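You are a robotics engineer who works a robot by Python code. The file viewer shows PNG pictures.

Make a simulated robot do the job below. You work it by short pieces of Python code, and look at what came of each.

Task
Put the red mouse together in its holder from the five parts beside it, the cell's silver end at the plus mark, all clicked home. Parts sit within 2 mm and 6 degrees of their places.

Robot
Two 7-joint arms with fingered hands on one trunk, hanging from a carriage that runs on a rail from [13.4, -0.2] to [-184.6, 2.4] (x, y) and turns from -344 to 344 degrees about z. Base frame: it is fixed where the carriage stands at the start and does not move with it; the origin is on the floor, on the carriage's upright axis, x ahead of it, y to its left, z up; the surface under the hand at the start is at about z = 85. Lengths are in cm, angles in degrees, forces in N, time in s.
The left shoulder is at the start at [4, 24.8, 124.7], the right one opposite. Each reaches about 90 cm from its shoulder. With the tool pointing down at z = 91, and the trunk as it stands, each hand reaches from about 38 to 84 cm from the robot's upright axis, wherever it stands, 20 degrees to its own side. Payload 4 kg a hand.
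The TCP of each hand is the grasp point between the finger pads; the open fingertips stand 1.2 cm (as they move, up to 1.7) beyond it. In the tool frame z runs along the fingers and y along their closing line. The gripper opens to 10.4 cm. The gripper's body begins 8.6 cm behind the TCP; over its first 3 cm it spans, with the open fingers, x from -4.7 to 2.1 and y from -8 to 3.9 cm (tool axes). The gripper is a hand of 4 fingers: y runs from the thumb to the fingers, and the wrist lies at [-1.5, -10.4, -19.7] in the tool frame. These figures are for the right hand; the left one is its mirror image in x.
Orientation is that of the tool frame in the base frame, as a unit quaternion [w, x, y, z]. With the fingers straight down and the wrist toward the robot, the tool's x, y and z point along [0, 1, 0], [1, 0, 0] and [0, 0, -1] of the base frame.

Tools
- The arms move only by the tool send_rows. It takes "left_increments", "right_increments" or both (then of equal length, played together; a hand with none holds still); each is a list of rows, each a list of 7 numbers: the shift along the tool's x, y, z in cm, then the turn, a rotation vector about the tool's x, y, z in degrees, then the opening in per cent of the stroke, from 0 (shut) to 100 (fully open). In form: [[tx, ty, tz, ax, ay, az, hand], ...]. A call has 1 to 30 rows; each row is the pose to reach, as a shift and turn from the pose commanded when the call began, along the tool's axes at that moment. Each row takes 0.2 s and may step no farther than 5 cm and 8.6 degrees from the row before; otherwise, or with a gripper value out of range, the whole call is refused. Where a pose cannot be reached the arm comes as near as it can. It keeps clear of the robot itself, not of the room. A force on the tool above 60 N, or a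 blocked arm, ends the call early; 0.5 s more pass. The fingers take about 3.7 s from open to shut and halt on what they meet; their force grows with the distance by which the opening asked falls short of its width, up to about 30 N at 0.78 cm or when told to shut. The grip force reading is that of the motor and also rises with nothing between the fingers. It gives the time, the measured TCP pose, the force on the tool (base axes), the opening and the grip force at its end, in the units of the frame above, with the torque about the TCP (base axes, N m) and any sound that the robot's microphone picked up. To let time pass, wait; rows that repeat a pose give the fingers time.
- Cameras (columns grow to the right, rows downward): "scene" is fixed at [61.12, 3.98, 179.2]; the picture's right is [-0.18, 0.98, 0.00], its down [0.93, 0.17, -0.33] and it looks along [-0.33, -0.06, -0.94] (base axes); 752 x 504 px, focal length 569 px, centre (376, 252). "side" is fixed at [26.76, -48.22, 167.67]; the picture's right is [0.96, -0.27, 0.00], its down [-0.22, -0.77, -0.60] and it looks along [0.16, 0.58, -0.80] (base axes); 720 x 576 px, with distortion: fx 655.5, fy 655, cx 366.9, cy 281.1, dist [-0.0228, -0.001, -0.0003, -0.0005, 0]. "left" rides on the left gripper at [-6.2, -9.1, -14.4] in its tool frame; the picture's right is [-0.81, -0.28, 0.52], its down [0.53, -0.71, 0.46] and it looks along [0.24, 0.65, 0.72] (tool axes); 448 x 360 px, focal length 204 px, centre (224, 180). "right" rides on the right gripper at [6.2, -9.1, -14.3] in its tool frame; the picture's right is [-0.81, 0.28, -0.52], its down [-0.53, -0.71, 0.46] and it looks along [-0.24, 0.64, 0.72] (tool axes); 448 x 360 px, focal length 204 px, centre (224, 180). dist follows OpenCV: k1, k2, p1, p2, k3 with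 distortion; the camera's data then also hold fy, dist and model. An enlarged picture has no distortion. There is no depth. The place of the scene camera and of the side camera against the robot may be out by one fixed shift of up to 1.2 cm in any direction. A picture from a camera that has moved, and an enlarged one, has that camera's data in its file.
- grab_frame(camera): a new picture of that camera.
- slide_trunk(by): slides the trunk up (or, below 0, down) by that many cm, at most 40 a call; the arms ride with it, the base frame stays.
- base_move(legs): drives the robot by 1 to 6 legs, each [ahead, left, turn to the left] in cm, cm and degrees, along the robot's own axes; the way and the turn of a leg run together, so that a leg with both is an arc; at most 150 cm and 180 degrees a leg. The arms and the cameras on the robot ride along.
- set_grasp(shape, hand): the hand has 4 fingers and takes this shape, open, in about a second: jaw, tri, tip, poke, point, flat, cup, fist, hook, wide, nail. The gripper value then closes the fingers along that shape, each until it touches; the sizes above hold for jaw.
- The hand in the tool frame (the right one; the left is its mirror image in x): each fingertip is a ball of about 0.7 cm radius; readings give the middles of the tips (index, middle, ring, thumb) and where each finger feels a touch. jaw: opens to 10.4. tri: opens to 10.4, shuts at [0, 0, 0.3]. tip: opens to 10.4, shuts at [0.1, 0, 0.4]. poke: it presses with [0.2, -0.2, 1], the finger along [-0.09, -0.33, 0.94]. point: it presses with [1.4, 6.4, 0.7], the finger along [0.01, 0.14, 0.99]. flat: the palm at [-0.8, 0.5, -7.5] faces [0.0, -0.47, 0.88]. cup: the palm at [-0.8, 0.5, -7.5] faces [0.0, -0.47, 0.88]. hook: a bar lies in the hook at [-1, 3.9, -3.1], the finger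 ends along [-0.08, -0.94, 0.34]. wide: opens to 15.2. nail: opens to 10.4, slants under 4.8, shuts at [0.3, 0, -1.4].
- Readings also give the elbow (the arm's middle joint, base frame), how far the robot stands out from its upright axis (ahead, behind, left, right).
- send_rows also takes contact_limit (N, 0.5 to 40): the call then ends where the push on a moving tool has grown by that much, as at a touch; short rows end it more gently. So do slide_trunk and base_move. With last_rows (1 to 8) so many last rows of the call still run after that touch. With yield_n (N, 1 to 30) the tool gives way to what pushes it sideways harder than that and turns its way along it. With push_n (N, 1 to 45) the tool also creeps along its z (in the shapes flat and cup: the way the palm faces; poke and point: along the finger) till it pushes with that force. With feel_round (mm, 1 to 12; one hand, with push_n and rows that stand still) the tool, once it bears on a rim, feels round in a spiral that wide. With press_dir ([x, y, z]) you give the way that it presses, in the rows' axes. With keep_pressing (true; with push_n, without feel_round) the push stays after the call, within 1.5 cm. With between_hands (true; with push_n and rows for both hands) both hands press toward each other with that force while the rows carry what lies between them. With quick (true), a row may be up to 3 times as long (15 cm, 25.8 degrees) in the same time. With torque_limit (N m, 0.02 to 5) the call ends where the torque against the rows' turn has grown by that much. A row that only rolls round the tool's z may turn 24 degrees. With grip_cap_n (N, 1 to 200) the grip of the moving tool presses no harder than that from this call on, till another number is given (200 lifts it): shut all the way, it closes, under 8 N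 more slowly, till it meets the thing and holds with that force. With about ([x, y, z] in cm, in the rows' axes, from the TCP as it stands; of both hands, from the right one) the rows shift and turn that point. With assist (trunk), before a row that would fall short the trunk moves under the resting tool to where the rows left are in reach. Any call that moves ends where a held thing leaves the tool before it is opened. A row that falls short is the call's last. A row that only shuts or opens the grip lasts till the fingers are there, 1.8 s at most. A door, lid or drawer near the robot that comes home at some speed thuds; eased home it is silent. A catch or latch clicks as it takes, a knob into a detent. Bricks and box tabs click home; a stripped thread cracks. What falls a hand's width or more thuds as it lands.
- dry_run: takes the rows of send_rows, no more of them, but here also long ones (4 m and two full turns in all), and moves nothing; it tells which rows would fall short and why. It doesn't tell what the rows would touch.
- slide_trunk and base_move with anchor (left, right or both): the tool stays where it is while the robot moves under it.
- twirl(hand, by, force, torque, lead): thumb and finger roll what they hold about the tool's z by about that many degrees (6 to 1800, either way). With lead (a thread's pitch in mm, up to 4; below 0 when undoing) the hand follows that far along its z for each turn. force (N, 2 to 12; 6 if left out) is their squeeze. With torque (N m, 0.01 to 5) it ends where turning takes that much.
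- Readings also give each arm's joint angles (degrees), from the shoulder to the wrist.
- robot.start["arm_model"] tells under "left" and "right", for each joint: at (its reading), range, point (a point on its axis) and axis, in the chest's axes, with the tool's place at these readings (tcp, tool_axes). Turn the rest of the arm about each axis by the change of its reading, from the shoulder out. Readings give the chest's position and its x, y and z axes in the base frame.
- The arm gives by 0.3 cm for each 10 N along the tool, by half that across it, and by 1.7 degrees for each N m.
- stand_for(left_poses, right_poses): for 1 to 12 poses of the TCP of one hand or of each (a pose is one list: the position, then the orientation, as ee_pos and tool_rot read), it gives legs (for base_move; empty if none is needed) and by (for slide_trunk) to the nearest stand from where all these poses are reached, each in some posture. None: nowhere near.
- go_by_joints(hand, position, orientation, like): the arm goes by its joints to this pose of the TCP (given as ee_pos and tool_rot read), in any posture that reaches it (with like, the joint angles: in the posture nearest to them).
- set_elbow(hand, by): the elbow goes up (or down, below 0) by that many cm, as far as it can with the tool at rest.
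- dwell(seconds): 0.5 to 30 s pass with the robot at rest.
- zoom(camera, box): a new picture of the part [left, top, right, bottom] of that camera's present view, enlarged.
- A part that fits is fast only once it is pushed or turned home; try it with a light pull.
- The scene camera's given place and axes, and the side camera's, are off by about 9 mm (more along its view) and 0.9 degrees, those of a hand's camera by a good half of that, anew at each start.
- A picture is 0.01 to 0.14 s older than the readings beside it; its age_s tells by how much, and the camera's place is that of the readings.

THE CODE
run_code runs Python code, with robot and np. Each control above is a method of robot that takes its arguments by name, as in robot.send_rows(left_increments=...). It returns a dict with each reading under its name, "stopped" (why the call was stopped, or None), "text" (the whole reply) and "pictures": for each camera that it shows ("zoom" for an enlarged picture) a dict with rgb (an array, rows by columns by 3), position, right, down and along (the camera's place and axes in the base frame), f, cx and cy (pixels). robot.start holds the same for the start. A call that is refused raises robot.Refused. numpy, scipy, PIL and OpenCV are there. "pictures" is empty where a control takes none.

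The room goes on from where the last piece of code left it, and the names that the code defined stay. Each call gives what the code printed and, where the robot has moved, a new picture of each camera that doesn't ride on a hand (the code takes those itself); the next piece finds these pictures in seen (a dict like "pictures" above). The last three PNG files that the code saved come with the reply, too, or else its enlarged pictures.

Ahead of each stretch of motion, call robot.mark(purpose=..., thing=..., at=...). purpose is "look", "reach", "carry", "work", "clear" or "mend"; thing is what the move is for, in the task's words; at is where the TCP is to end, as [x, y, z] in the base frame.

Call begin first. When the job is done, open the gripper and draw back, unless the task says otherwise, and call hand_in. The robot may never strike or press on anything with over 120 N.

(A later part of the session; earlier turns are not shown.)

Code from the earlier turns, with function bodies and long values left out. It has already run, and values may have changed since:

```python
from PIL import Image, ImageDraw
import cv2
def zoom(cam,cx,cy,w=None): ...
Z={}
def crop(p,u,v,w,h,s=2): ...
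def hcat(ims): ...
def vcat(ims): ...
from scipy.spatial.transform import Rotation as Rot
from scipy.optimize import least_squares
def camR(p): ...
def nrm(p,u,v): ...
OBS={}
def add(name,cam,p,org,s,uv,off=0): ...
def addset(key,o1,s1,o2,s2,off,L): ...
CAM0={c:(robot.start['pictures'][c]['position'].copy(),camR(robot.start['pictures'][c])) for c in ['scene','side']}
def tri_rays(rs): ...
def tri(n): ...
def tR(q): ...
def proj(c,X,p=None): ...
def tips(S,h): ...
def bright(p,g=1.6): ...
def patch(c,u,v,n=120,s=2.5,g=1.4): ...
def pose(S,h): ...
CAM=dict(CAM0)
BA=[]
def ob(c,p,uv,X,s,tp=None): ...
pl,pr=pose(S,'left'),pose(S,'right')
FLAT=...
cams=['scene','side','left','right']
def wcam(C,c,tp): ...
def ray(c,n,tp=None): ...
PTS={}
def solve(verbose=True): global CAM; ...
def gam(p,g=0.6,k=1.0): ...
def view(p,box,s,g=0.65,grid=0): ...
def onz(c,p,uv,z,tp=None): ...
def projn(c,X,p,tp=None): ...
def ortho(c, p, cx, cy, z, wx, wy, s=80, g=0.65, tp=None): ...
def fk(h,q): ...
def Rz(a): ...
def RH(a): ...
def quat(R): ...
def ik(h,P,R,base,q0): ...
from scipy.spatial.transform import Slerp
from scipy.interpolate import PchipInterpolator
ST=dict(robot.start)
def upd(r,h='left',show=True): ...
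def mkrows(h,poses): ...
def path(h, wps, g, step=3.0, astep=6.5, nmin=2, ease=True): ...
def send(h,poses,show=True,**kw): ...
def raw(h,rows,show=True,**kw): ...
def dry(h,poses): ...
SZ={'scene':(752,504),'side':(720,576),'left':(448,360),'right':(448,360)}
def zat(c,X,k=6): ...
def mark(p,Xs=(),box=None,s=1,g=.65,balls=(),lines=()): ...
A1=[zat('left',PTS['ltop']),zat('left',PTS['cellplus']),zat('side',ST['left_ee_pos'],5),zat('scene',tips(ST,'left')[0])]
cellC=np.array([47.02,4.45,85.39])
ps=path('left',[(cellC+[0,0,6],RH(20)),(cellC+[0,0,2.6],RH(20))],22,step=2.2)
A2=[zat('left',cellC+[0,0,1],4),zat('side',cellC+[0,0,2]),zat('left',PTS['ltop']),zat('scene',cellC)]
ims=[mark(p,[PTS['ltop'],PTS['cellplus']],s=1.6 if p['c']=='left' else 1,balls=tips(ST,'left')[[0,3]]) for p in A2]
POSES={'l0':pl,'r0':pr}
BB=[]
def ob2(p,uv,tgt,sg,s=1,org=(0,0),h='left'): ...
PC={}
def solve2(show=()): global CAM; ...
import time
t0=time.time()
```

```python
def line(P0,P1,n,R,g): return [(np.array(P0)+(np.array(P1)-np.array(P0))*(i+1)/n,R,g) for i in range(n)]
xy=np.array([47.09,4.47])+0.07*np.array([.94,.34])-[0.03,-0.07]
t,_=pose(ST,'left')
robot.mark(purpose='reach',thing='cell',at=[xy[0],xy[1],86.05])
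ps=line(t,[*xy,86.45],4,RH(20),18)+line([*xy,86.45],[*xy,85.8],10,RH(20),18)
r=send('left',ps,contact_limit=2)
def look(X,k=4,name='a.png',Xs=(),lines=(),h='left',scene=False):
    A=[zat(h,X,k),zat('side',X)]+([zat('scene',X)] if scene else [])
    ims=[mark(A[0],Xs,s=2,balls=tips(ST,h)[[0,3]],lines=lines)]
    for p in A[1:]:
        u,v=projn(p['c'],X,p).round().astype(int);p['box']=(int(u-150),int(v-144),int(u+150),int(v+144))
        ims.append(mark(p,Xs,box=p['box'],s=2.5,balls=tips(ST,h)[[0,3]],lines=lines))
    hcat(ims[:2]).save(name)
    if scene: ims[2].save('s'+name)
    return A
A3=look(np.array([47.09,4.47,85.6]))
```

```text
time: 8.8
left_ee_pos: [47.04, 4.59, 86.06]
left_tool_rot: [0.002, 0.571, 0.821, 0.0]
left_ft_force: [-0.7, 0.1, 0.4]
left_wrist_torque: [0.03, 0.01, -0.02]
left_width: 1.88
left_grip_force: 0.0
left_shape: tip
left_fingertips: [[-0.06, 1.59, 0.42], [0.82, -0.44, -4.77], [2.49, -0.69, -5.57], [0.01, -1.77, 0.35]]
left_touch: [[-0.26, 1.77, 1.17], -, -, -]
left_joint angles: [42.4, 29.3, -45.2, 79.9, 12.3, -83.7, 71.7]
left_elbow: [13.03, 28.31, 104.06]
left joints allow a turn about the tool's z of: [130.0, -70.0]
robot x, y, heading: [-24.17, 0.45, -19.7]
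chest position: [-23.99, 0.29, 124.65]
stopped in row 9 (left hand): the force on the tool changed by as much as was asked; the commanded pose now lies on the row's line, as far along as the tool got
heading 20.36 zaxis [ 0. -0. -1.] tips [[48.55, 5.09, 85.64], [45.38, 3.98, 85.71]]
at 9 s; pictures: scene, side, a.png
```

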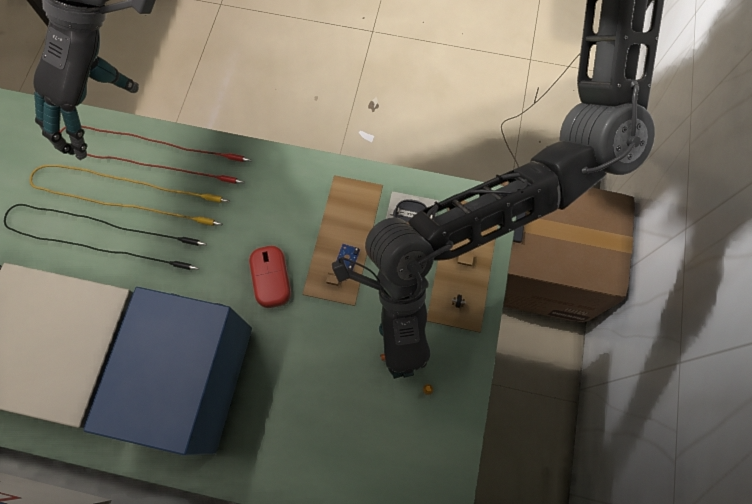

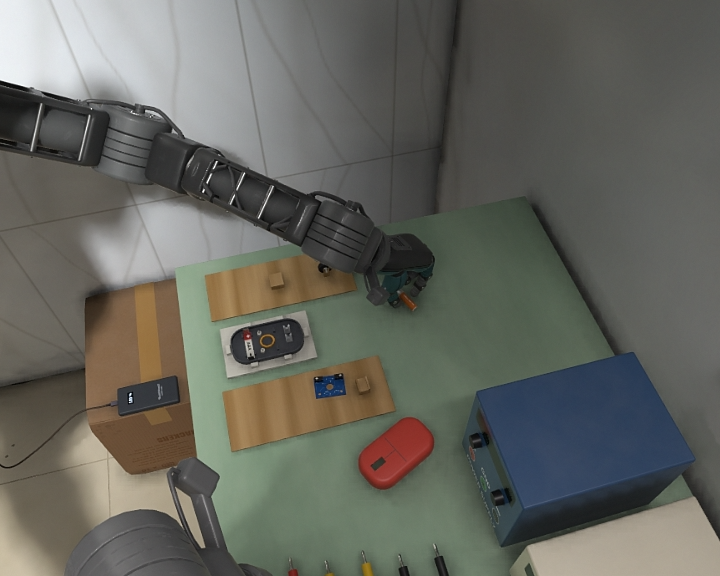

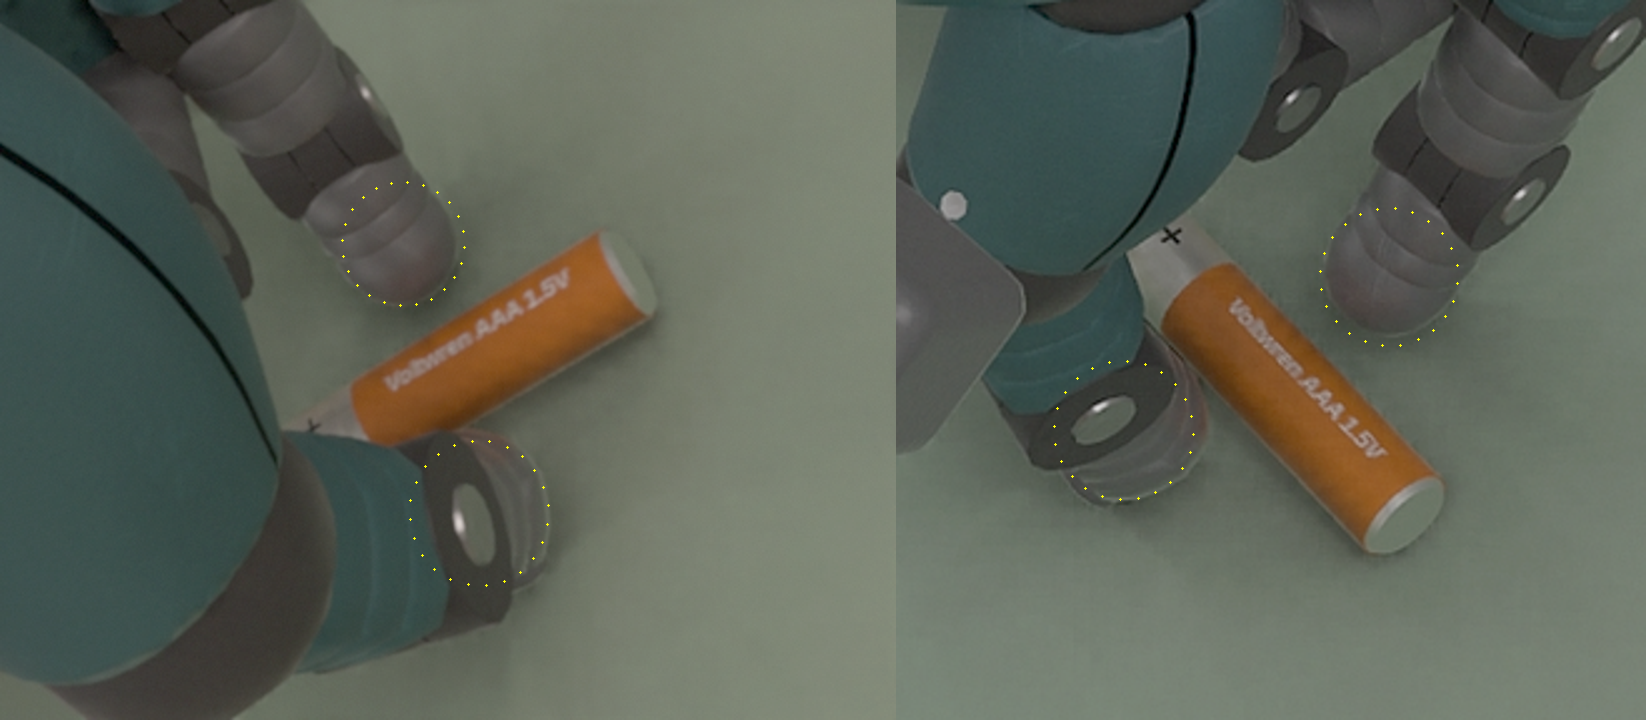

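```python
r=raw('left',[[0,0,0,0,0,0,0]],grip_cap_n=6)
A4=look(np.array([47.09,4.47,85.6]))
```

```text
time: 10.2
left_ee_pos: [47.07, 4.62, 86.1]
left_tool_rot: [0.002, 0.571, 0.821, 0.0]
left_ft_force: [0.2, -0.1, 1.7]
left_mean force: [0.49, 0.32, 1.08]
left_wrist_torque: [0.0, 0.02, -0.03]
left_width: 0.45
left_grip_force: 6.3
left_shape: tip
left_fingertips: [[-0.1, 0.76, 0.37], [0.87, -0.37, -5.19], [2.58, -0.72, -5.96], [-0.02, -1.09, 0.31]]
left_touch: [[-0.13, 0.36, 0.66], -, -, [0.0, -0.61, 0.44]]
left_joint angles: [42.4, 29.3, -45.2, 79.9, 12.3, -83.7, 71.7]
left_elbow: [13.05, 28.15, 104.54]
left joints allow a turn about the tool's z of: [130.0, -70.0]
robot x, y, heading: [-24.17, 0.45, -19.7]
chest position: [-23.98, 0.3, 124.65]
heading 20.36 zaxis [ 0. -0. -1.] tips [[47.82, 4.79, 85.73], [46.06, 4.22, 85.79]]
at 10 s; pictures: scene, side, a.png
```

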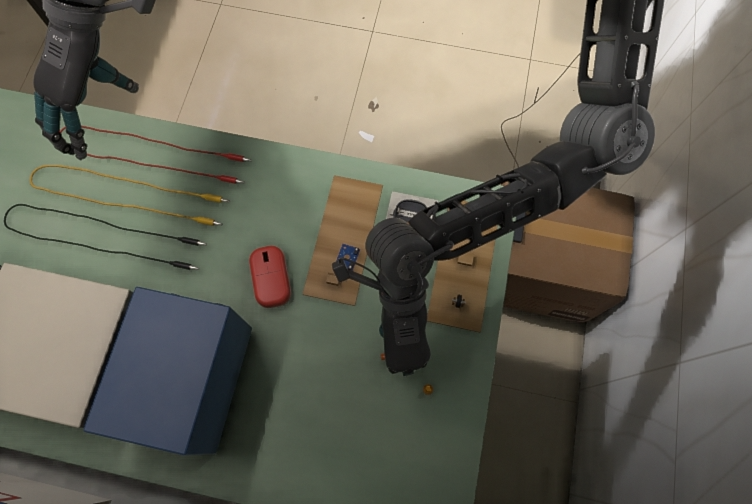

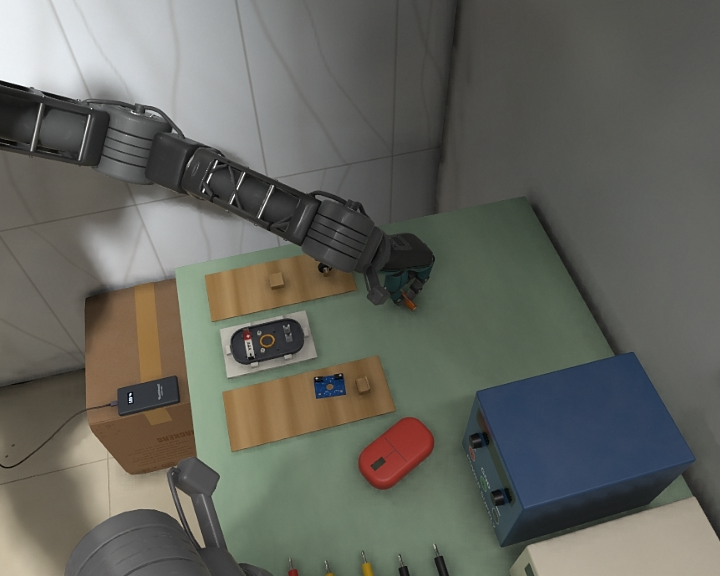

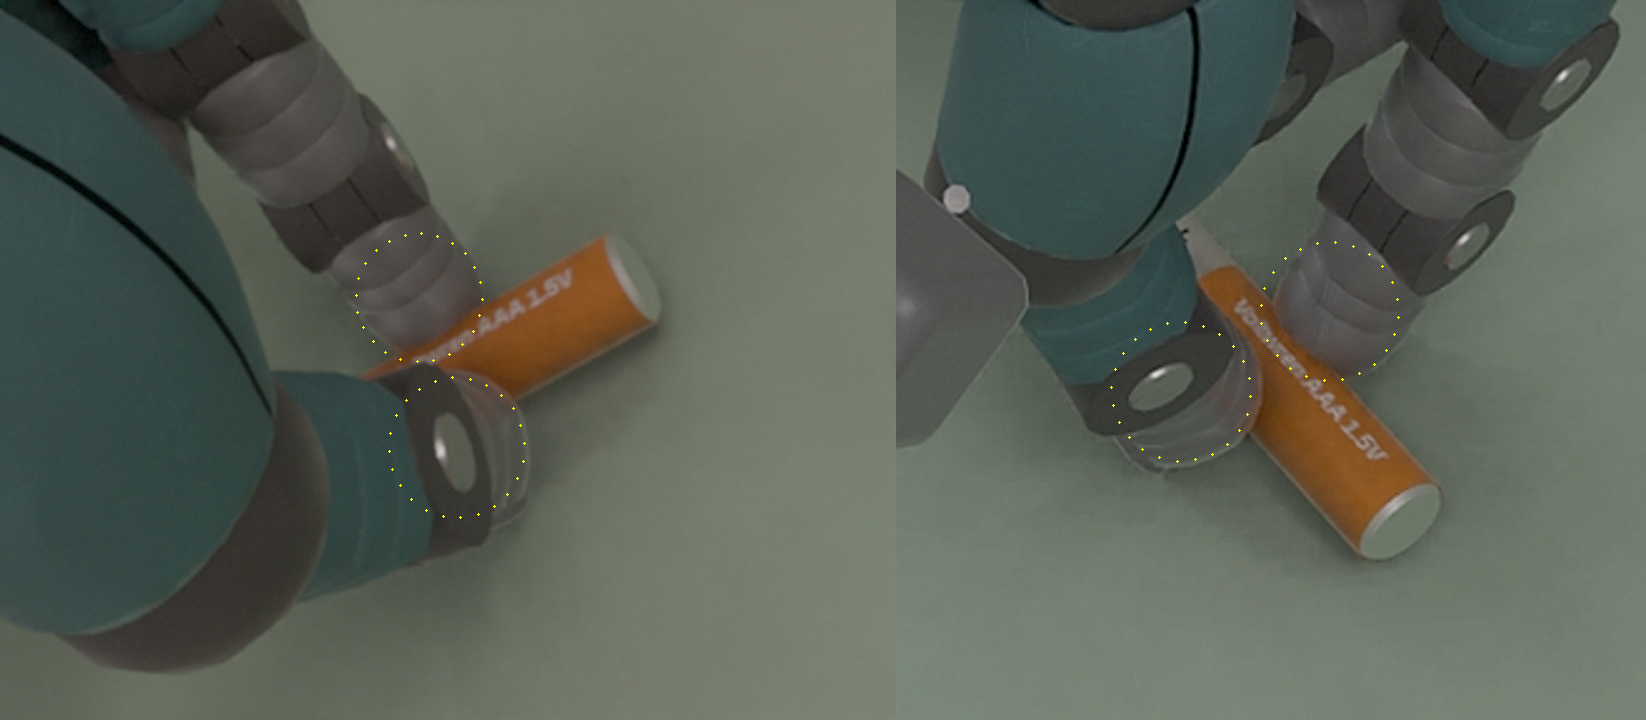

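```python
def baseframe():
    P=PTS
    d=(P['Bb2']+P['Bb3']+P['Bd1']+P['Bd4']+P['Bf1']+P['Bf2'])/6-( (P['Ba2']+P['Ba3'])/2+P['Bc4']+(P['Br3']+P['Br4'])/2)/3
    e=(P['k3']+P['k4']+P['cp1']+P['cp2']+P['p2sh'])-(P['k1']+P['k2']+P['cm1']+P['cm2']+P['p1sh'])
    a1=np.degrees(np.arctan2(d[1],d[0]));a2=np.degrees(np.arctan2(e[1],e[0]))-90
    return np.r_[P['ringc'][:2],np.mean([P[k][2] for k in ['r1','r2','r3','r4']])-.01],(a1+a2)/2
BO,BY=baseframe();print(BO,BY)
def B(u,v,w): return BO+Rz(BY)@np.array([u,v,w])
def toB(X): return Rz(BY).T@(np.array(X)-BO)
for n in ['k1','k2','k3','k4','cm1','cm2','cp1','cp2','p1sh','p2sh','p1tip','f1a','f1b','f2a','f2b','sup1']: print(n,toB(PTS[n]))
t,R=pose(ST,'left')
goal=B(-2.72,0,2.65)+[0.12,0.08,0]
robot.mark(purpose='carry',thing='cell',at=list(map(float,goal-[0,0,1.5])))
ps=line(t,t+[0,0,1.2],2,R,0)
sv=dict(ST);ST['left_ee_pos']=list(t+[0,0,1.2])
ps+=path('left',[(t+[-2,0,4],RH(19)),(goal+[4,0,2.2],RH(BY+2)),(goal,RH(BY))],0,step=2.2);ST.update(sv)
r=send('left',ps)
A5=look(B(-2.3,0,1),k=3.3,Xs=[PTS[n] for n in ['k1','k2','k3','k4','cm1','cm2','p1tip','p2tip','ringc','sup1','Ba1','Ba2','Ba3','Ba4']],scene=True)
```

```text
[25.38  2.66 85.84] -0.8019506754745376
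k1 [-3.38 -1.62  0.48]
k2 [-2.04 -1.62  0.49]
k3 [-3.37  1.58  0.5 ]
k4 [-2.04  1.59  0.48]
cm1 [-3.09 -2.41  0.94]
cm2 [-2.31 -2.42  0.92]
cp1 [-3.1   2.37  0.95]
cp2 [-2.3   2.38  0.93]
p1sh [-0.91 -1.51  0.37]
p2sh [-0.9   1.5   0.37]
p1tip [-0.91 -1.51  0.97]
f1a [ 2.69 -0.76  1.85]
f1b [ 3.53 -0.74  1.78]
f2a [2.69 0.74 1.85]
f2b [3.54 0.76 1.77]
sup1 [ 1.25 -1.57  0.42]
time: 11.3
left_ee_pos: [46.21, 4.75, 88.96]
left_tool_rot: [-0.002, 0.576, 0.817, -0.002]
left_ft_force: [-1.2, 0.8, 1.0]
left_wrist_torque: [-0.01, -0.01, 0.02]
left_width: 0.02
left_grip_force: 4.2
left_shape: tip
left_fingertips: [[-0.08, 0.43, 0.56], [0.78, -0.42, -4.8], [2.49, -0.74, -5.6], [0.0, -0.78, 0.44]]
left_joint angles: [42.7, 30.7, -43.8, 84.6, 13.9, -87.8, 70.4]
left_elbow: [12.98, 29.41, 104.94]
left joints allow a turn about the tool's z of: [140.0, -80.0]
robot x, y, heading: [-24.17, 0.45, -19.7]
chest position: [-23.99, 0.31, 124.65]
stopped in row 4 (left hand): the held thing left the tool; the commanded pose is now the measured one
heading 19.63 zaxis [-0.01 -0.   -1.  ] tips [[46.64, 4.82, 88.4], [45.47, 4.49, 88.52]]
at 11 s; pictures: scene, side, a.png, sa.png
```

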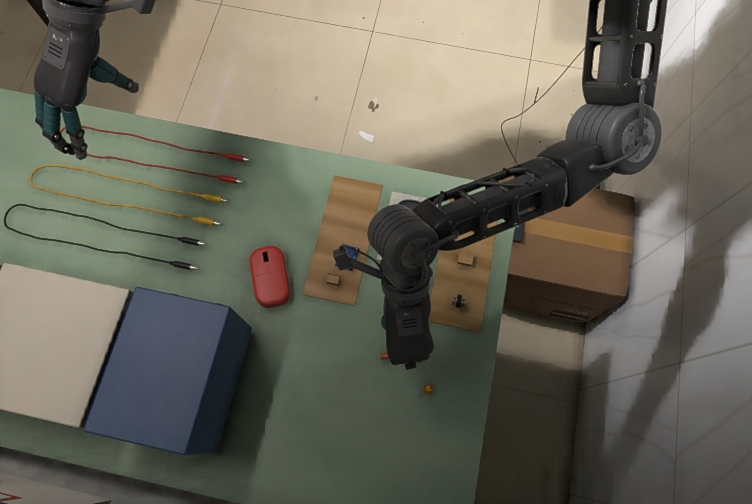

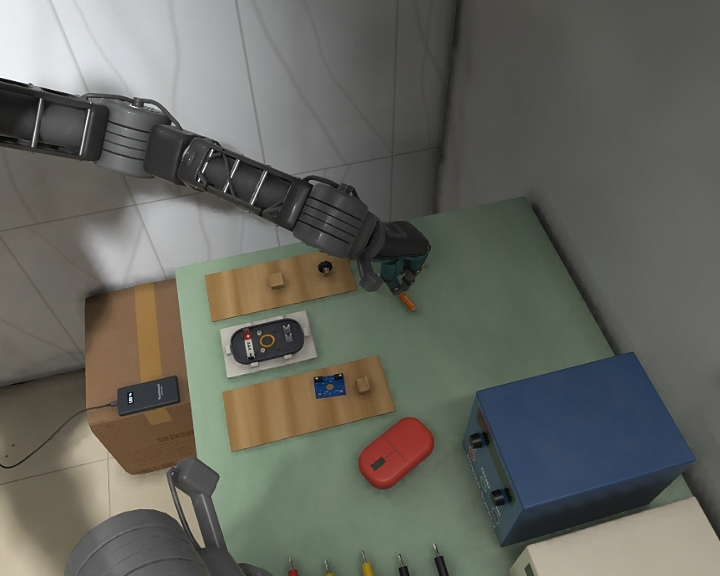

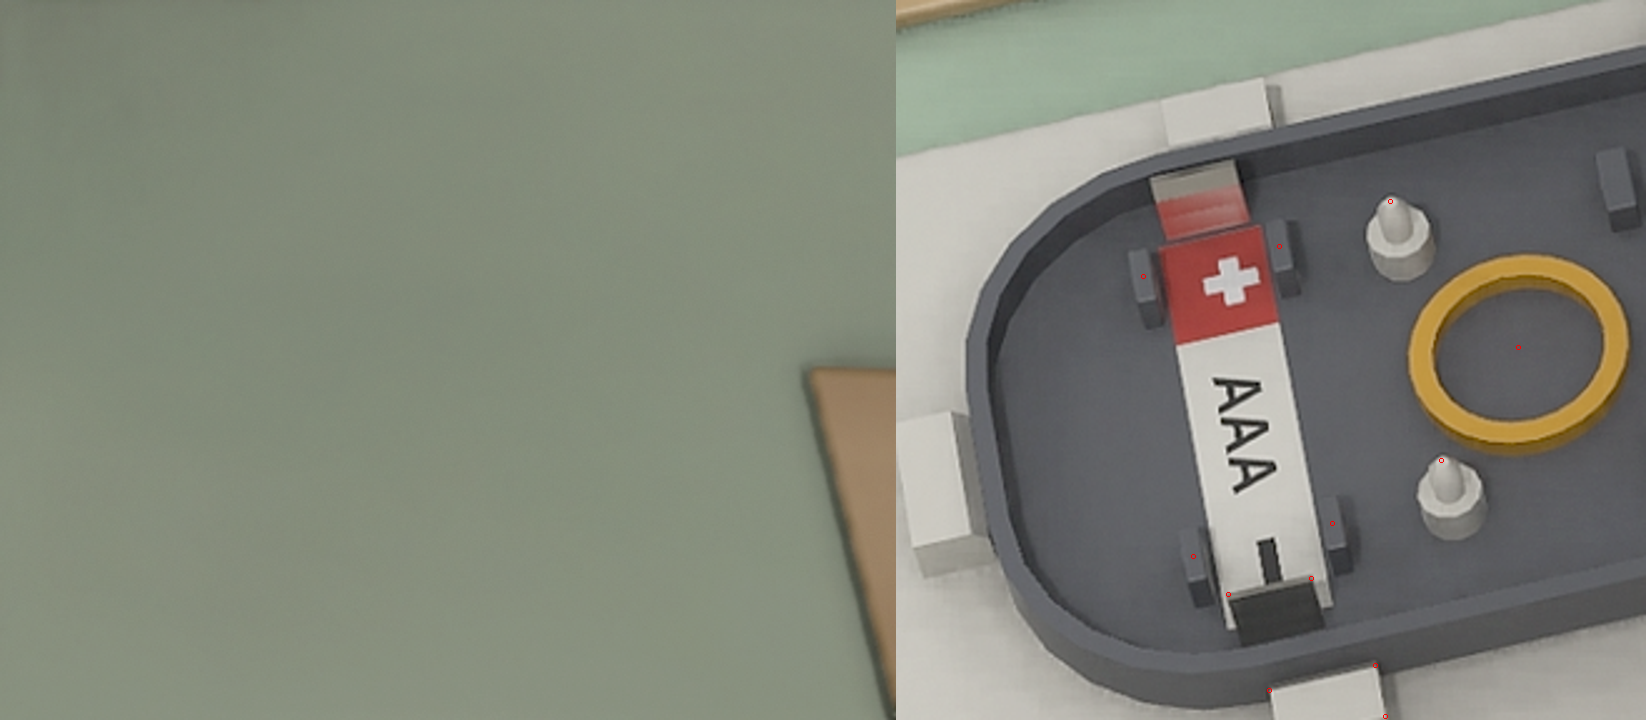

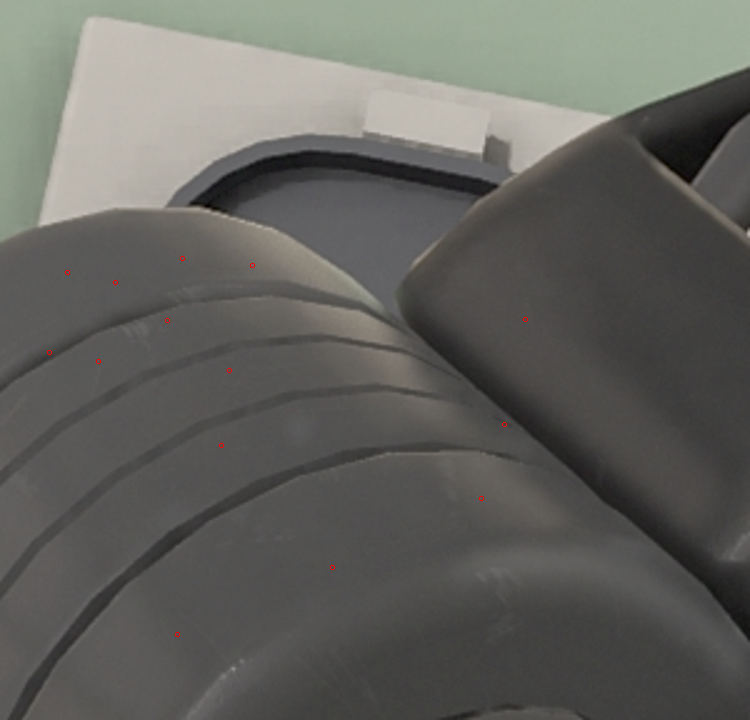

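```python
robot.mark(purpose='mend',thing='cell',at=[47.05,4.6,84.6])
r=upd(robot.set_grasp(shape='nail',hand='left'))
t,R=pose(ST,'left')
r=send('left',line(t,[47.0,4.7,87.0],8,RH(20),21))
A5=look(np.array([47.09,4.47,86.8]),k=3.3,Xs=[PTS['cellm'],PTS['cellplus']])
```

```text
time: 12.2
left_ee_pos: [46.21, 4.75, 88.93]
left_tool_rot: [-0.002, 0.576, 0.817, -0.003]
left_ft_force: [-0.7, -0.1, 0.0]
left_wrist_torque: [-0.01, -0.02, -0.02]
left_width: 9.84
left_grip_force: 0.1
left_shape: nail
left_fingertips: [[0.04, 5.54, 0.37], [0.78, -0.42, -4.8], [2.49, -0.74, -5.6], [0.0, -5.65, 0.22]]
left_joint angles: [42.7, 30.7, -43.8, 84.5, 13.9, -87.8, 70.4]
left_elbow: [12.98, 29.41, 104.94]
robot x, y, heading: [-24.17, 0.45, -19.7]
chest position: [-24.0, 0.3, 124.65]
heading 19.63 zaxis [-0.01 -0.   -1.  ] tips [[51.41, 6.65, 88.52], [40.89, 2.85, 88.75]]
time: 14.3
left_ee_pos: [47.01, 4.67, 87.26]
left_tool_rot: [0.0, 0.572, 0.82, 0.001]
left_ft_force: [-0.4, 0.3, 0.2]
left_wrist_torque: [-0.02, 0.0, -0.02]
left_width: 2.28
left_grip_force: 0.1
left_shape: nail
left_fingertips: [[-0.31, 1.79, -1.4], [0.94, -0.35, -4.6], [2.49, -0.64, -5.62], [-0.31, -1.89, -1.44]]
left_joint angles: [42.5, 29.4, -44.4, 80.8, 12.4, -84.8, 71.0]
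left_elbow: [13.02, 28.29, 104.48]
left joints allow a turn about the tool's z of: [130.0, -70.0]
robot x, y, heading: [-24.17, 0.45, -19.7]
chest position: [-24.0, 0.3, 124.65]
heading 20.2 zaxis [ 0.  0. -1.] tips [[48.8, 4.99, 88.66], [45.34, 3.72, 88.7]]
at 14 s; pictures: scene, side, a.png
```

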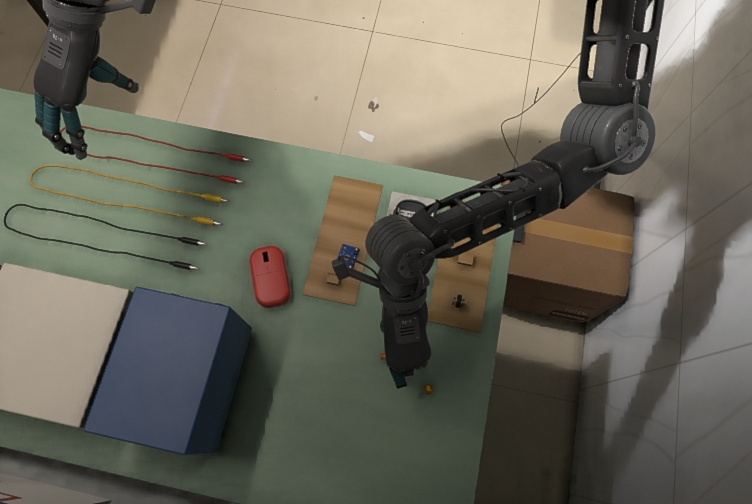

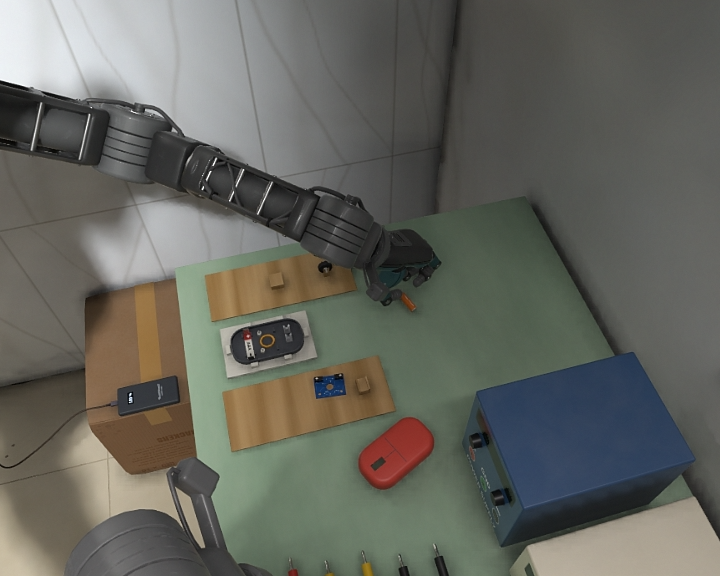

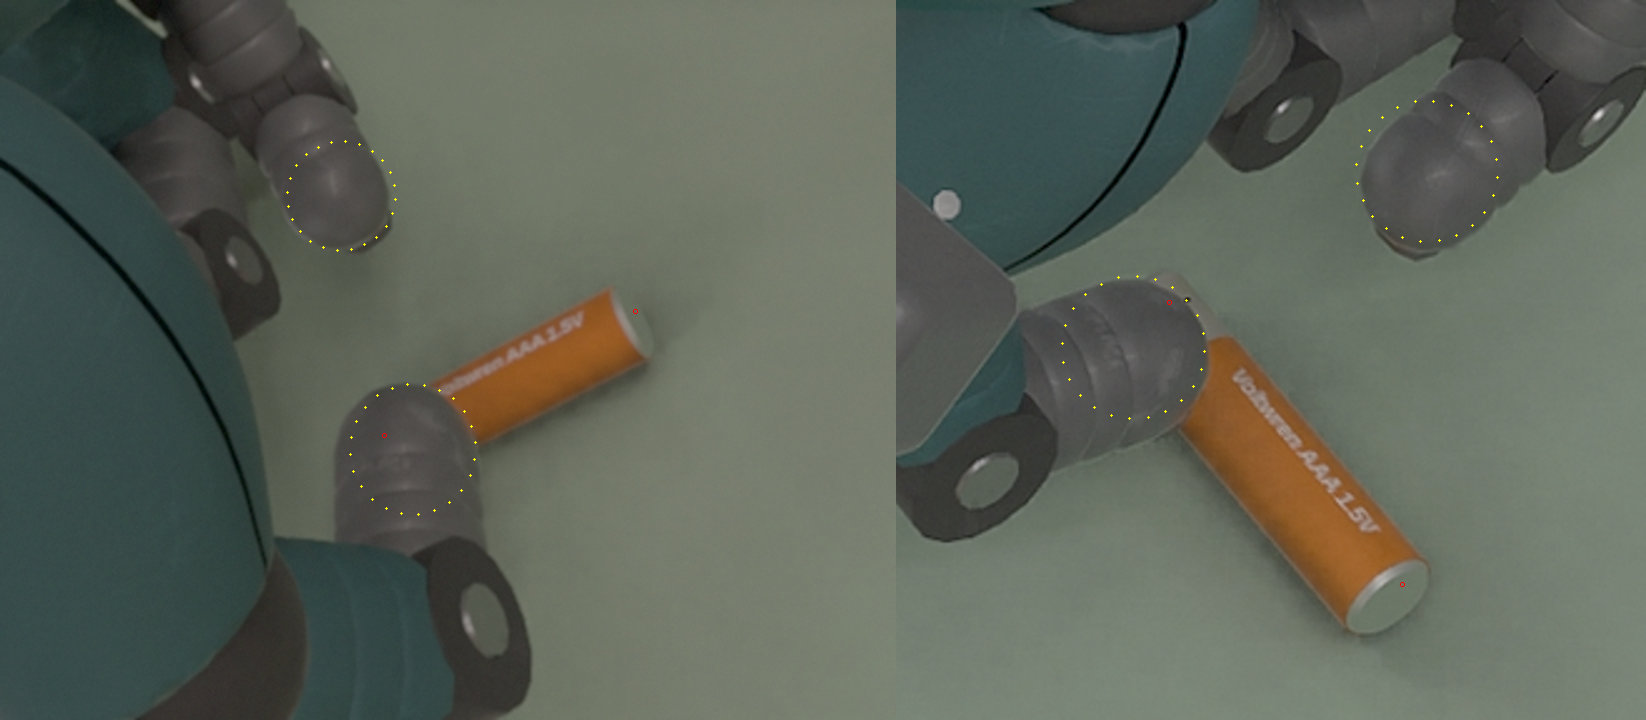

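```python
def Lray(A,uv): return ray(A[0]['c'],nrm(A[0],uv[0]/2,uv[1]/2),A[0]['tp'])
def Suv(A,uv): b=A[1]['box'];return (b[0]+(uv[0]-896)/2.5,b[1]+uv[1]/2.5)
def Sray(A,uv): return ray('side',nrm(A[1],*Suv(A,uv)))
def atz(r,z): o,d=r;return o+d*(z-o[2])/d[2]
m=atz(Sray(A5,(1388,597)),85.44);e1=atz(Sray(A5,(1230,340)),85.44);e2=atz(Sray(A5,(1424,567)),85.44)
a=np.degrees(np.arctan2(*(e1-e2)[[1,0]]));cellC=m+2.22*Rz(a)[:,0];print(m,a,cellC)
Rg=RH(a-90);P=cellC-Rg@np.array([-.31,-.07,0]);t,R=pose(ST,'left')
zt=84.92+.75-1.42
ps=line(t,[P[0],P[1],86.2],2,Rg,21)+line([P[0],P[1],86.2],[P[0],P[1],zt+.45],3,Rg,21)
r=send('left',ps,show=False)
r=raw('left',[[0,0,0,0,0,0,21]]*4,push_n=3)
r=raw('left',[[0,0,0,0,0,0,0]],push_n=3,grip_cap_n=5)
A6=look(cellC,k=3.3)
```

```text
[47.67  2.27 85.44] 107.76024004576854 [46.99  4.38 85.44]
time: 17.1
left_ee_pos: [47.03, 4.64, 84.23]
left_tool_rot: [0.002, 0.59, 0.808, 0.001]
left_ft_force: [0.0, -0.8, 2.4]
left_mean force: [-0.28, 0.2, 1.37]
left_wrist_torque: [-0.01, -0.05, 0.01]
left_width: 2.22
left_grip_force: 0.1
left_shape: nail
left_fingertips: [[-0.3, 1.8, -1.44], [0.94, -0.35, -4.6], [2.49, -0.64, -5.62], [-0.31, -1.89, -1.44]]
left_touch: [[-0.62, 1.4, -0.73], -, -, [-0.28, -1.88, -0.68]]
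left_joint angles: [40.6, 29.2, -45.0, 78.8, 11.7, -79.9, 70.1]
left_elbow: [12.08, 28.91, 103.89]
left joints allow a turn about the tool's z of: [120.0, -70.0]
robot x, y, heading: [-24.17, 0.45, -19.7]
chest position: [-23.97, 0.31, 124.65]
heading 17.73 zaxis [ 0. -0. -1.] tips [[48.83, 4.9, 85.68], [45.32, 3.77, 85.66]]
time: 18.6
left_ee_pos: [46.99, 4.61, 84.22]
left_tool_rot: [0.001, 0.59, 0.807, 0.001]
left_ft_force: [0.1, 0.6, 1.6]
left_wrist_torque: [-0.04, -0.02, -0.02]
left_width: 0.71
left_grip_force: 5.5
left_shape: nail
left_fingertips: [[-0.45, 0.91, -1.47], [0.95, -0.44, -5.35], [2.5, -0.75, -6.12], [-0.33, -1.24, -1.51]]
left_touch: [[-0.44, 0.71, -1.18], -, -, [-0.3, -0.64, -1.43]]
left_joint angles: [40.6, 29.2, -45.0, 78.8, 11.7, -80.0, 70.1]
left_elbow: [12.08, 28.91, 103.89]
left joints allow a turn about the tool's z of: [120.0, -70.0]
robot x, y, heading: [-24.17, 0.45, -19.7]
chest position: [-23.97, 0.31, 124.65]
heading 17.66 zaxis [ 0.  0. -1.] tips [[47.99, 4.46, 85.69], [45.9, 3.92, 85.73]]
at 19 s; pictures: scene, side, a.png
```

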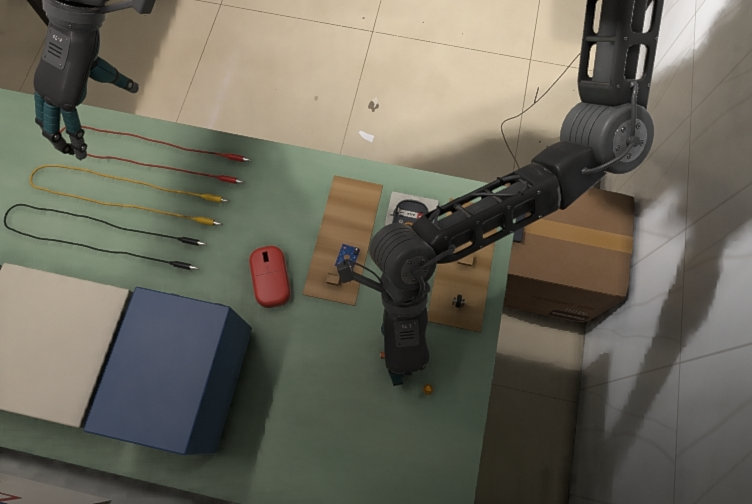

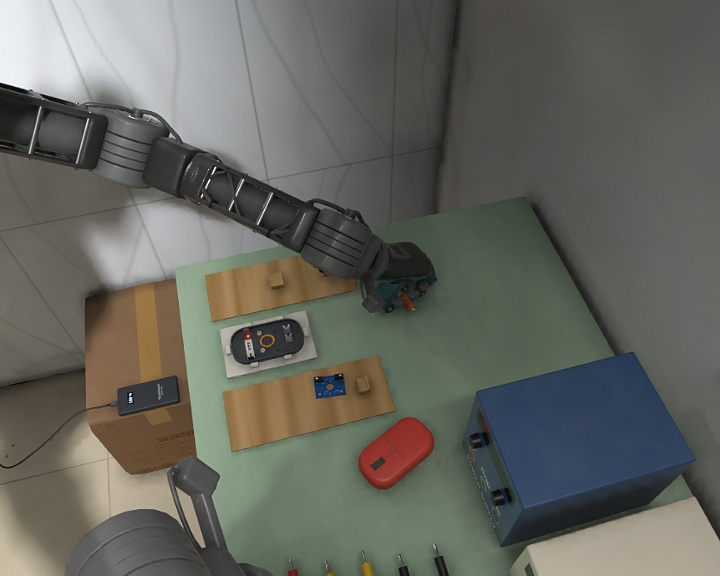

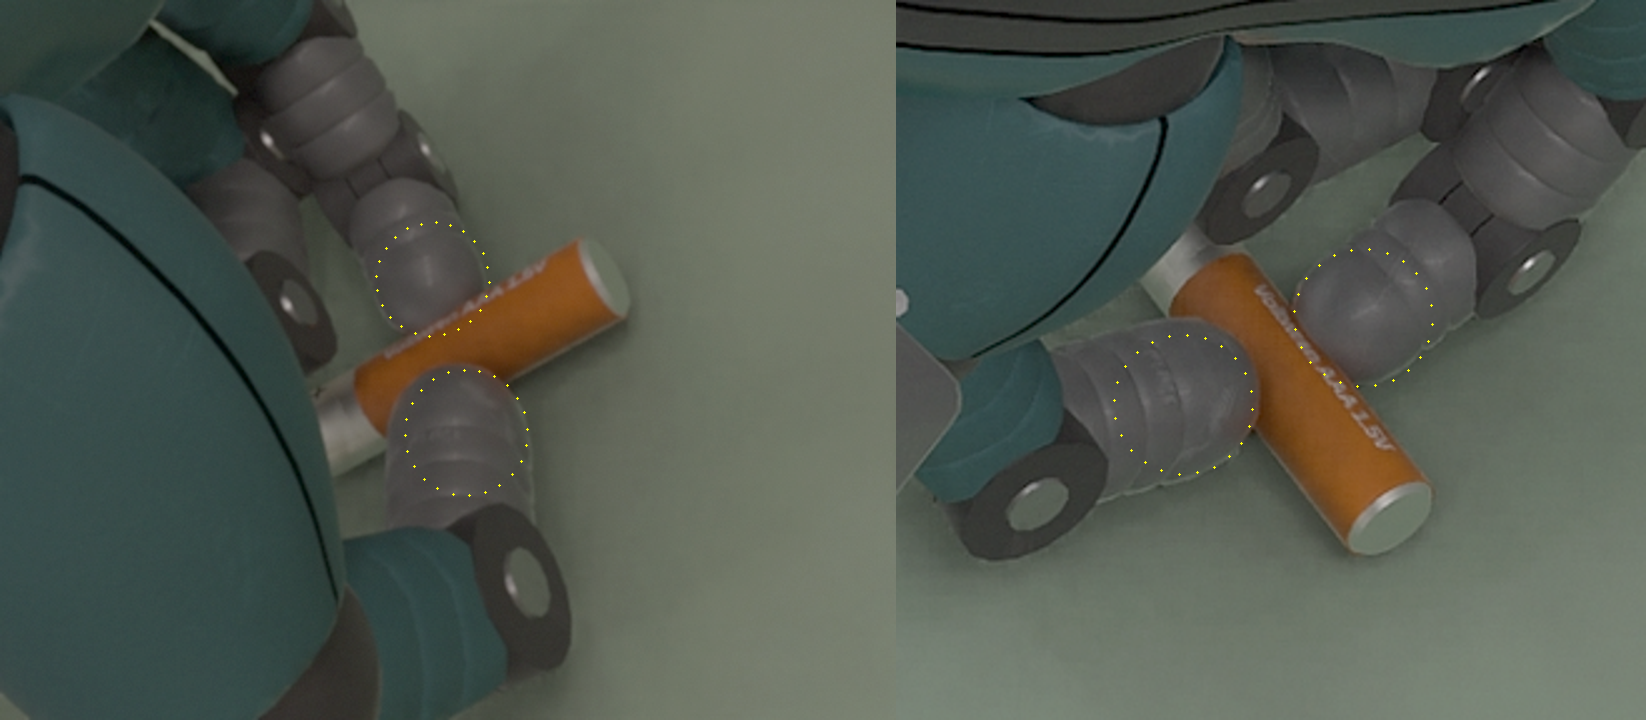

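```python
def pathfrom(h,P,R,wps,g,**kw):
    sv=dict(ST);ST[h+'_ee_pos']=list(P);ST[h+'_tool_rot']=quat(R)
    ps=path(h,wps,g,**kw);ST.update(sv);return ps
t,R=pose(ST,'left')
goal=B(-2.71,0,1.9)-RH(BY)@np.array([-.25,-.1,-1.25])
robot.mark(purpose='carry',thing='cell',at=list(map(float,goal-[0,0,1.3])))
ps=line(t,t+[0,0,1.4],2,R,0)+pathfrom('left',t+[0,0,1.4],R,[(t+[-2,0,4],RH(17)),(goal+[3.5,0,2.2],RH(BY+2)),(goal,RH(BY))],0,step=2.0)
r=send('left',ps)
KN=['k1','k2','k3','k4','cm1','cm2','p1tip','p2tip','ringc','sup1','Ba1','Ba2','Ba3','Ba4','Bb1','Bb2','Bb3']
A7=look(tips(ST,'left')[[0,3]].mean(0)+[0.3,-.8,-.8],k=3.3,Xs=[PTS[n] for n in KN],scene=True)
```

```text
time: 22.6
left_ee_pos: [22.75, 3.17, 86.61]
left_tool_rot: [0.0, 0.712, 0.703, -0.002]
left_ft_force: [0.7, 0.2, -0.1]
left_wrist_torque: [0.04, 0.01, 0.02]
left_width: 0.59
left_grip_force: 5.1
left_shape: nail
left_fingertips: [[-0.45, 0.91, -1.47], [0.79, -0.29, -5.68], [2.55, -0.59, -6.27], [-0.11, -1.24, -1.52]]
left_touch: [[-0.45, 0.4, -1.28], -, -, [-0.26, -0.59, -1.43]]
left_joint angles: [19.8, 44.8, -50.2, 128.1, 8.1, -92.5, 76.1]
left_elbow: [5.01, 39.11, 102.25]
left joints allow a turn about the tool's z of: [260.0, -30.0]
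robot x, y, heading: [-24.17, 0.45, -19.7]
chest position: [-24.0, 0.3, 124.67]
heading -0.73 zaxis [-0. -0. -1.] tips [[23.66, 2.71, 88.08], [21.51, 3.08, 88.13]]
at 23 s; pictures: scene, side, a.png, sa.png
```

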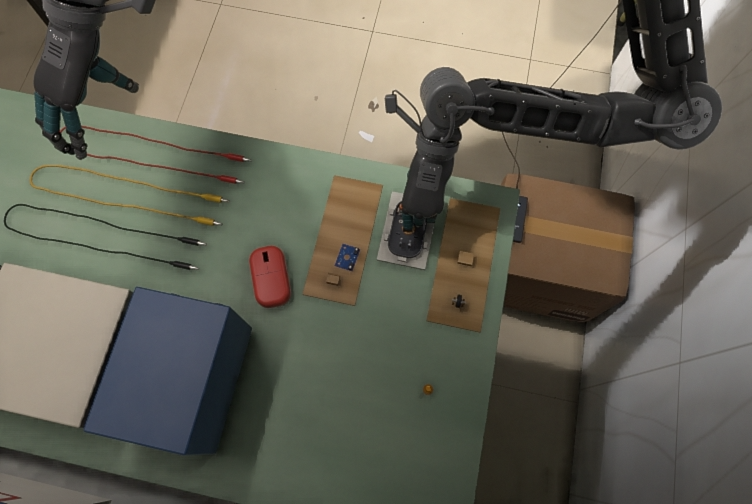

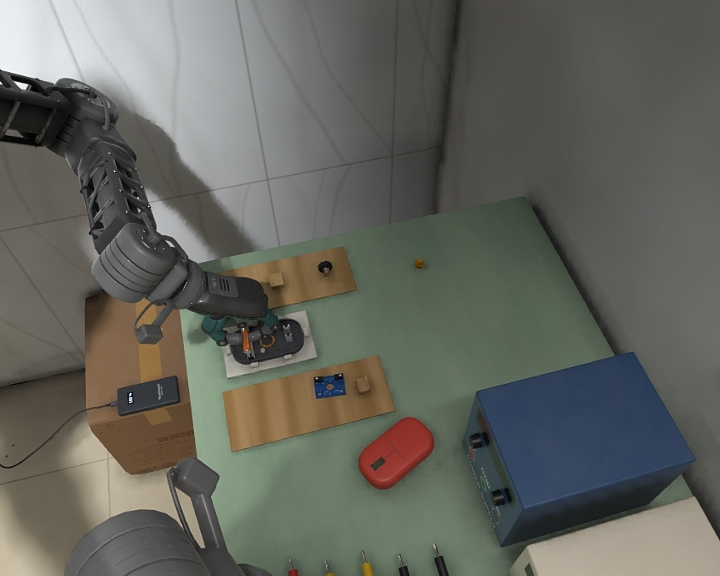

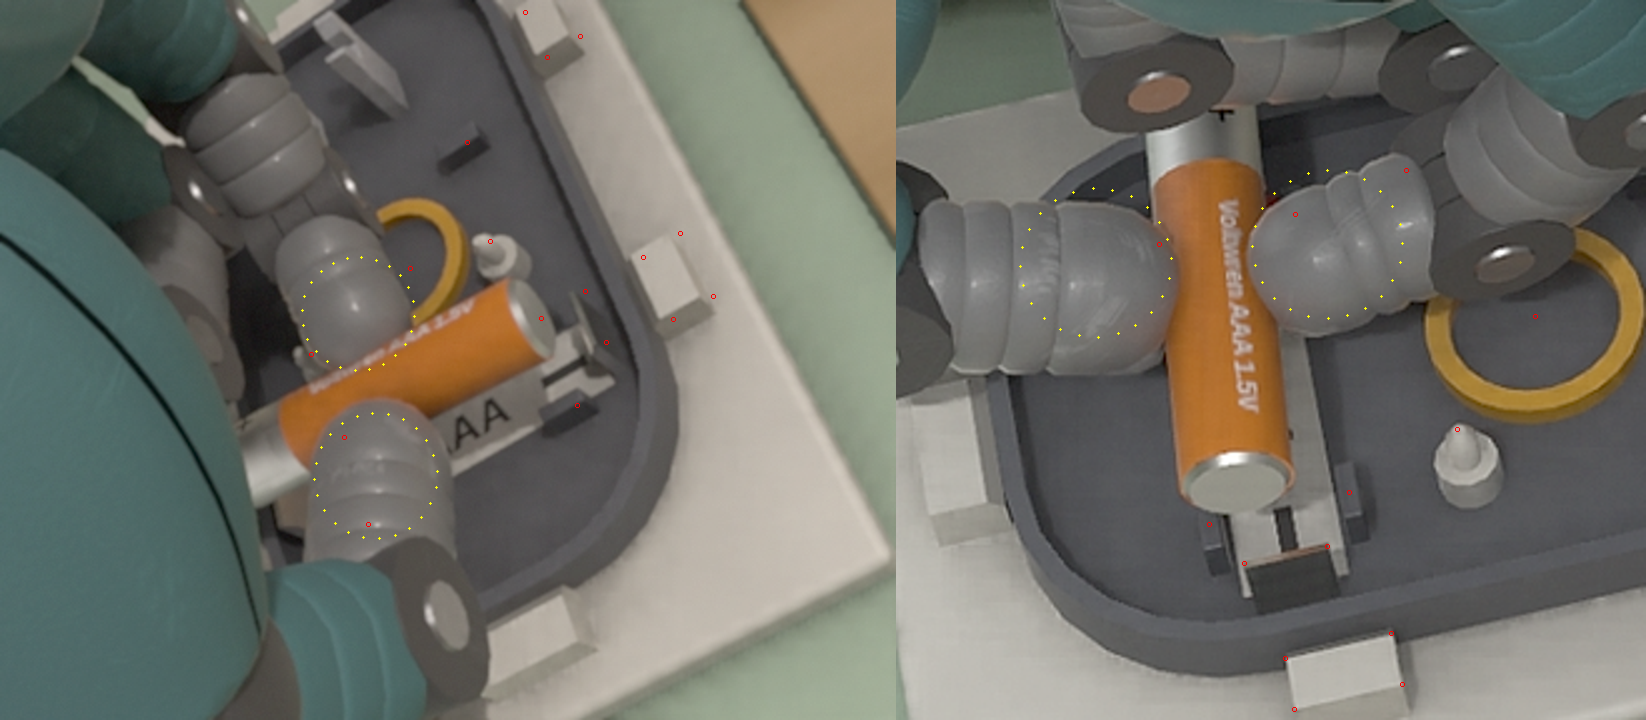

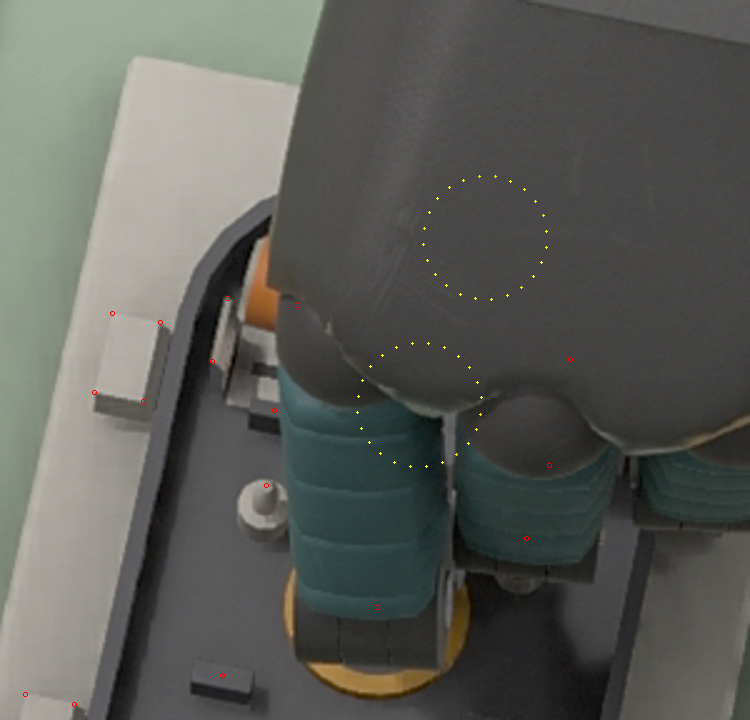

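```python
def obL(A,uv,tgt,sg=.025): ob2(A[0],uv,tgt,sg,2,h=A[0]['c'])
def obS(A,uv,tgt,sg=.025): ob2(A[1],Suv(A,uv),tgt,sg,h=A[0]['c'])
for n,uv in dict(Ba1=(700,292),Ba2=(661,315),Ba3=(631,254),Ba4=(667,231),Bb1=(567,36),Bb2=(535,56),Bb3=(513,12),cm1=(594,340),cm2=(572,292),p1tip=(479,241),k1=(565,402),sup1=(455,142),Br4=(563,587)).items(): obL(A7,uv,n)
obL(A7,(532,320),'cm7');obS(A7,(1238,484),'cm7');obL(A7,(357,316),0,.05);obS(A7,(1322,265),0,.05);obL(A7,(382,470),3,.08);obS(A7,(1100,288),3,.08)
solve2(['cm7','ringc','ltop','HC','axle1','lj']);BO,BY=baseframe();print(BO,BY)
def fix(A):
    h=A[0]['c'];A[0]['tp']=PC[h[0]+str(A[0]['ST']['time'])]
fix(A7)
def fitcell(edges,ends,c0,a0):
    def ax(x): return np.array([np.cos(x[3])*np.cos(x[4]),np.sin(x[3])*np.cos(x[4]),np.sin(x[4])])
    def f(x):
        a=ax(x);r=[]
        for o,d in edges:
            n=np.cross(a,d);r.append(abs((o-x[:3])@n)/np.linalg.norm(n)-.525)
        for o,d in ends: r+=list(np.cross(x[:3]-2.225*a-o,d))
        return r
    r=least_squares(f,np.r_[c0,np.radians(a0),0]);print('res',r.fun);return r.x[:3],ax(r.x)
cc,ca=fitcell([Lray(A7,u) for u in [(490,290),(296,391),(530,364),(435,414),(290,487),(255,506)]]+[Sray(A7,u) for u in [(1147,140),(1152,190),(1170,400),(1177,460),(1261,120),(1264,170),(1282,350),(1291,450)]],[Lray(A7,(532,320)),Sray(A7,(1238,484))],B(-2.7,0,2),88)
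print(toB(cc),np.degrees(np.arctan2(ca[1],ca[0]))-90-BY,np.degrees(np.arcsin(ca[2])))
def circ(C,n,r,N=33):
    n=np.array(n,float);e1=np.cross(n,[1,.1,.2]);e1/=np.linalg.norm(e1);e2=np.cross(n,e1);return [C+r*(np.cos(t)*e1+np.sin(t)*e2) for t in np.linspace(0,2*np.pi,N)]
def redraw(A,Xs=(),lines=(),name='a.png'):
    hcat([mark(A[0],Xs,s=2,lines=lines),mark(A[1],Xs,box=A[1]['box'],s=2.5,lines=lines)]).save(name)
    if len(A)>2: mark(A[2],Xs,box=A[2]['box'],s=2.5,lines=lines).save('s'+name)
redraw(A7,[PTS[n] for n in KN],[circ(cc+k*ca,ca,.525) for k in (-2.2,1.07,2.12)])
```

```text
cost 37.97651893956122
l0 [ 0.05 -0.06  0.   -0.04 -0.12  0.09]
l22.6 [-0.03 -0.08 -0.04  0.01  0.01 -0.09]
l3.2 [-0.03  0.09  0.08  0.13  0.02 -0.02]
l6.4 [ 0.04 -0.04 -0.01 -0.    0.   -0.  ]
r0 [-0.02  0.07 -0.03 -0.    0.   -0.01]
cm7 [22.42  0.69 87.69] [0.06 0.07 0.09]
ringc [25.41  2.69 86.15] [0.06 0.07 0.1 ]
ltop [51.24 10.61 86.13] [0.06 0.07 0.1 ]
HC [32.37 -6.62 85.45] [0.06 0.06 0.1 ]
axle1 [36.53 11.94 86.69] [0.06 0.07 0.1 ]
lj [ 38.18 -18.53  87.17] [0.07 0.07 0.1 ]
[25.41  2.69 85.91] -0.8674827003632317
res [-0.02 -0.02 -0.05 -0.02 -0.01  0.01  0.01  0.01  0.02  0.    0.02  0.    0.01 -0.    0.01  0.03  0.02 -0.02 -0.01 -0.  ]
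[-2.8   0.14  1.88] -4.249068256419983 1.0201500944004485
at 23 s; pictures: a.png, sa.png
```

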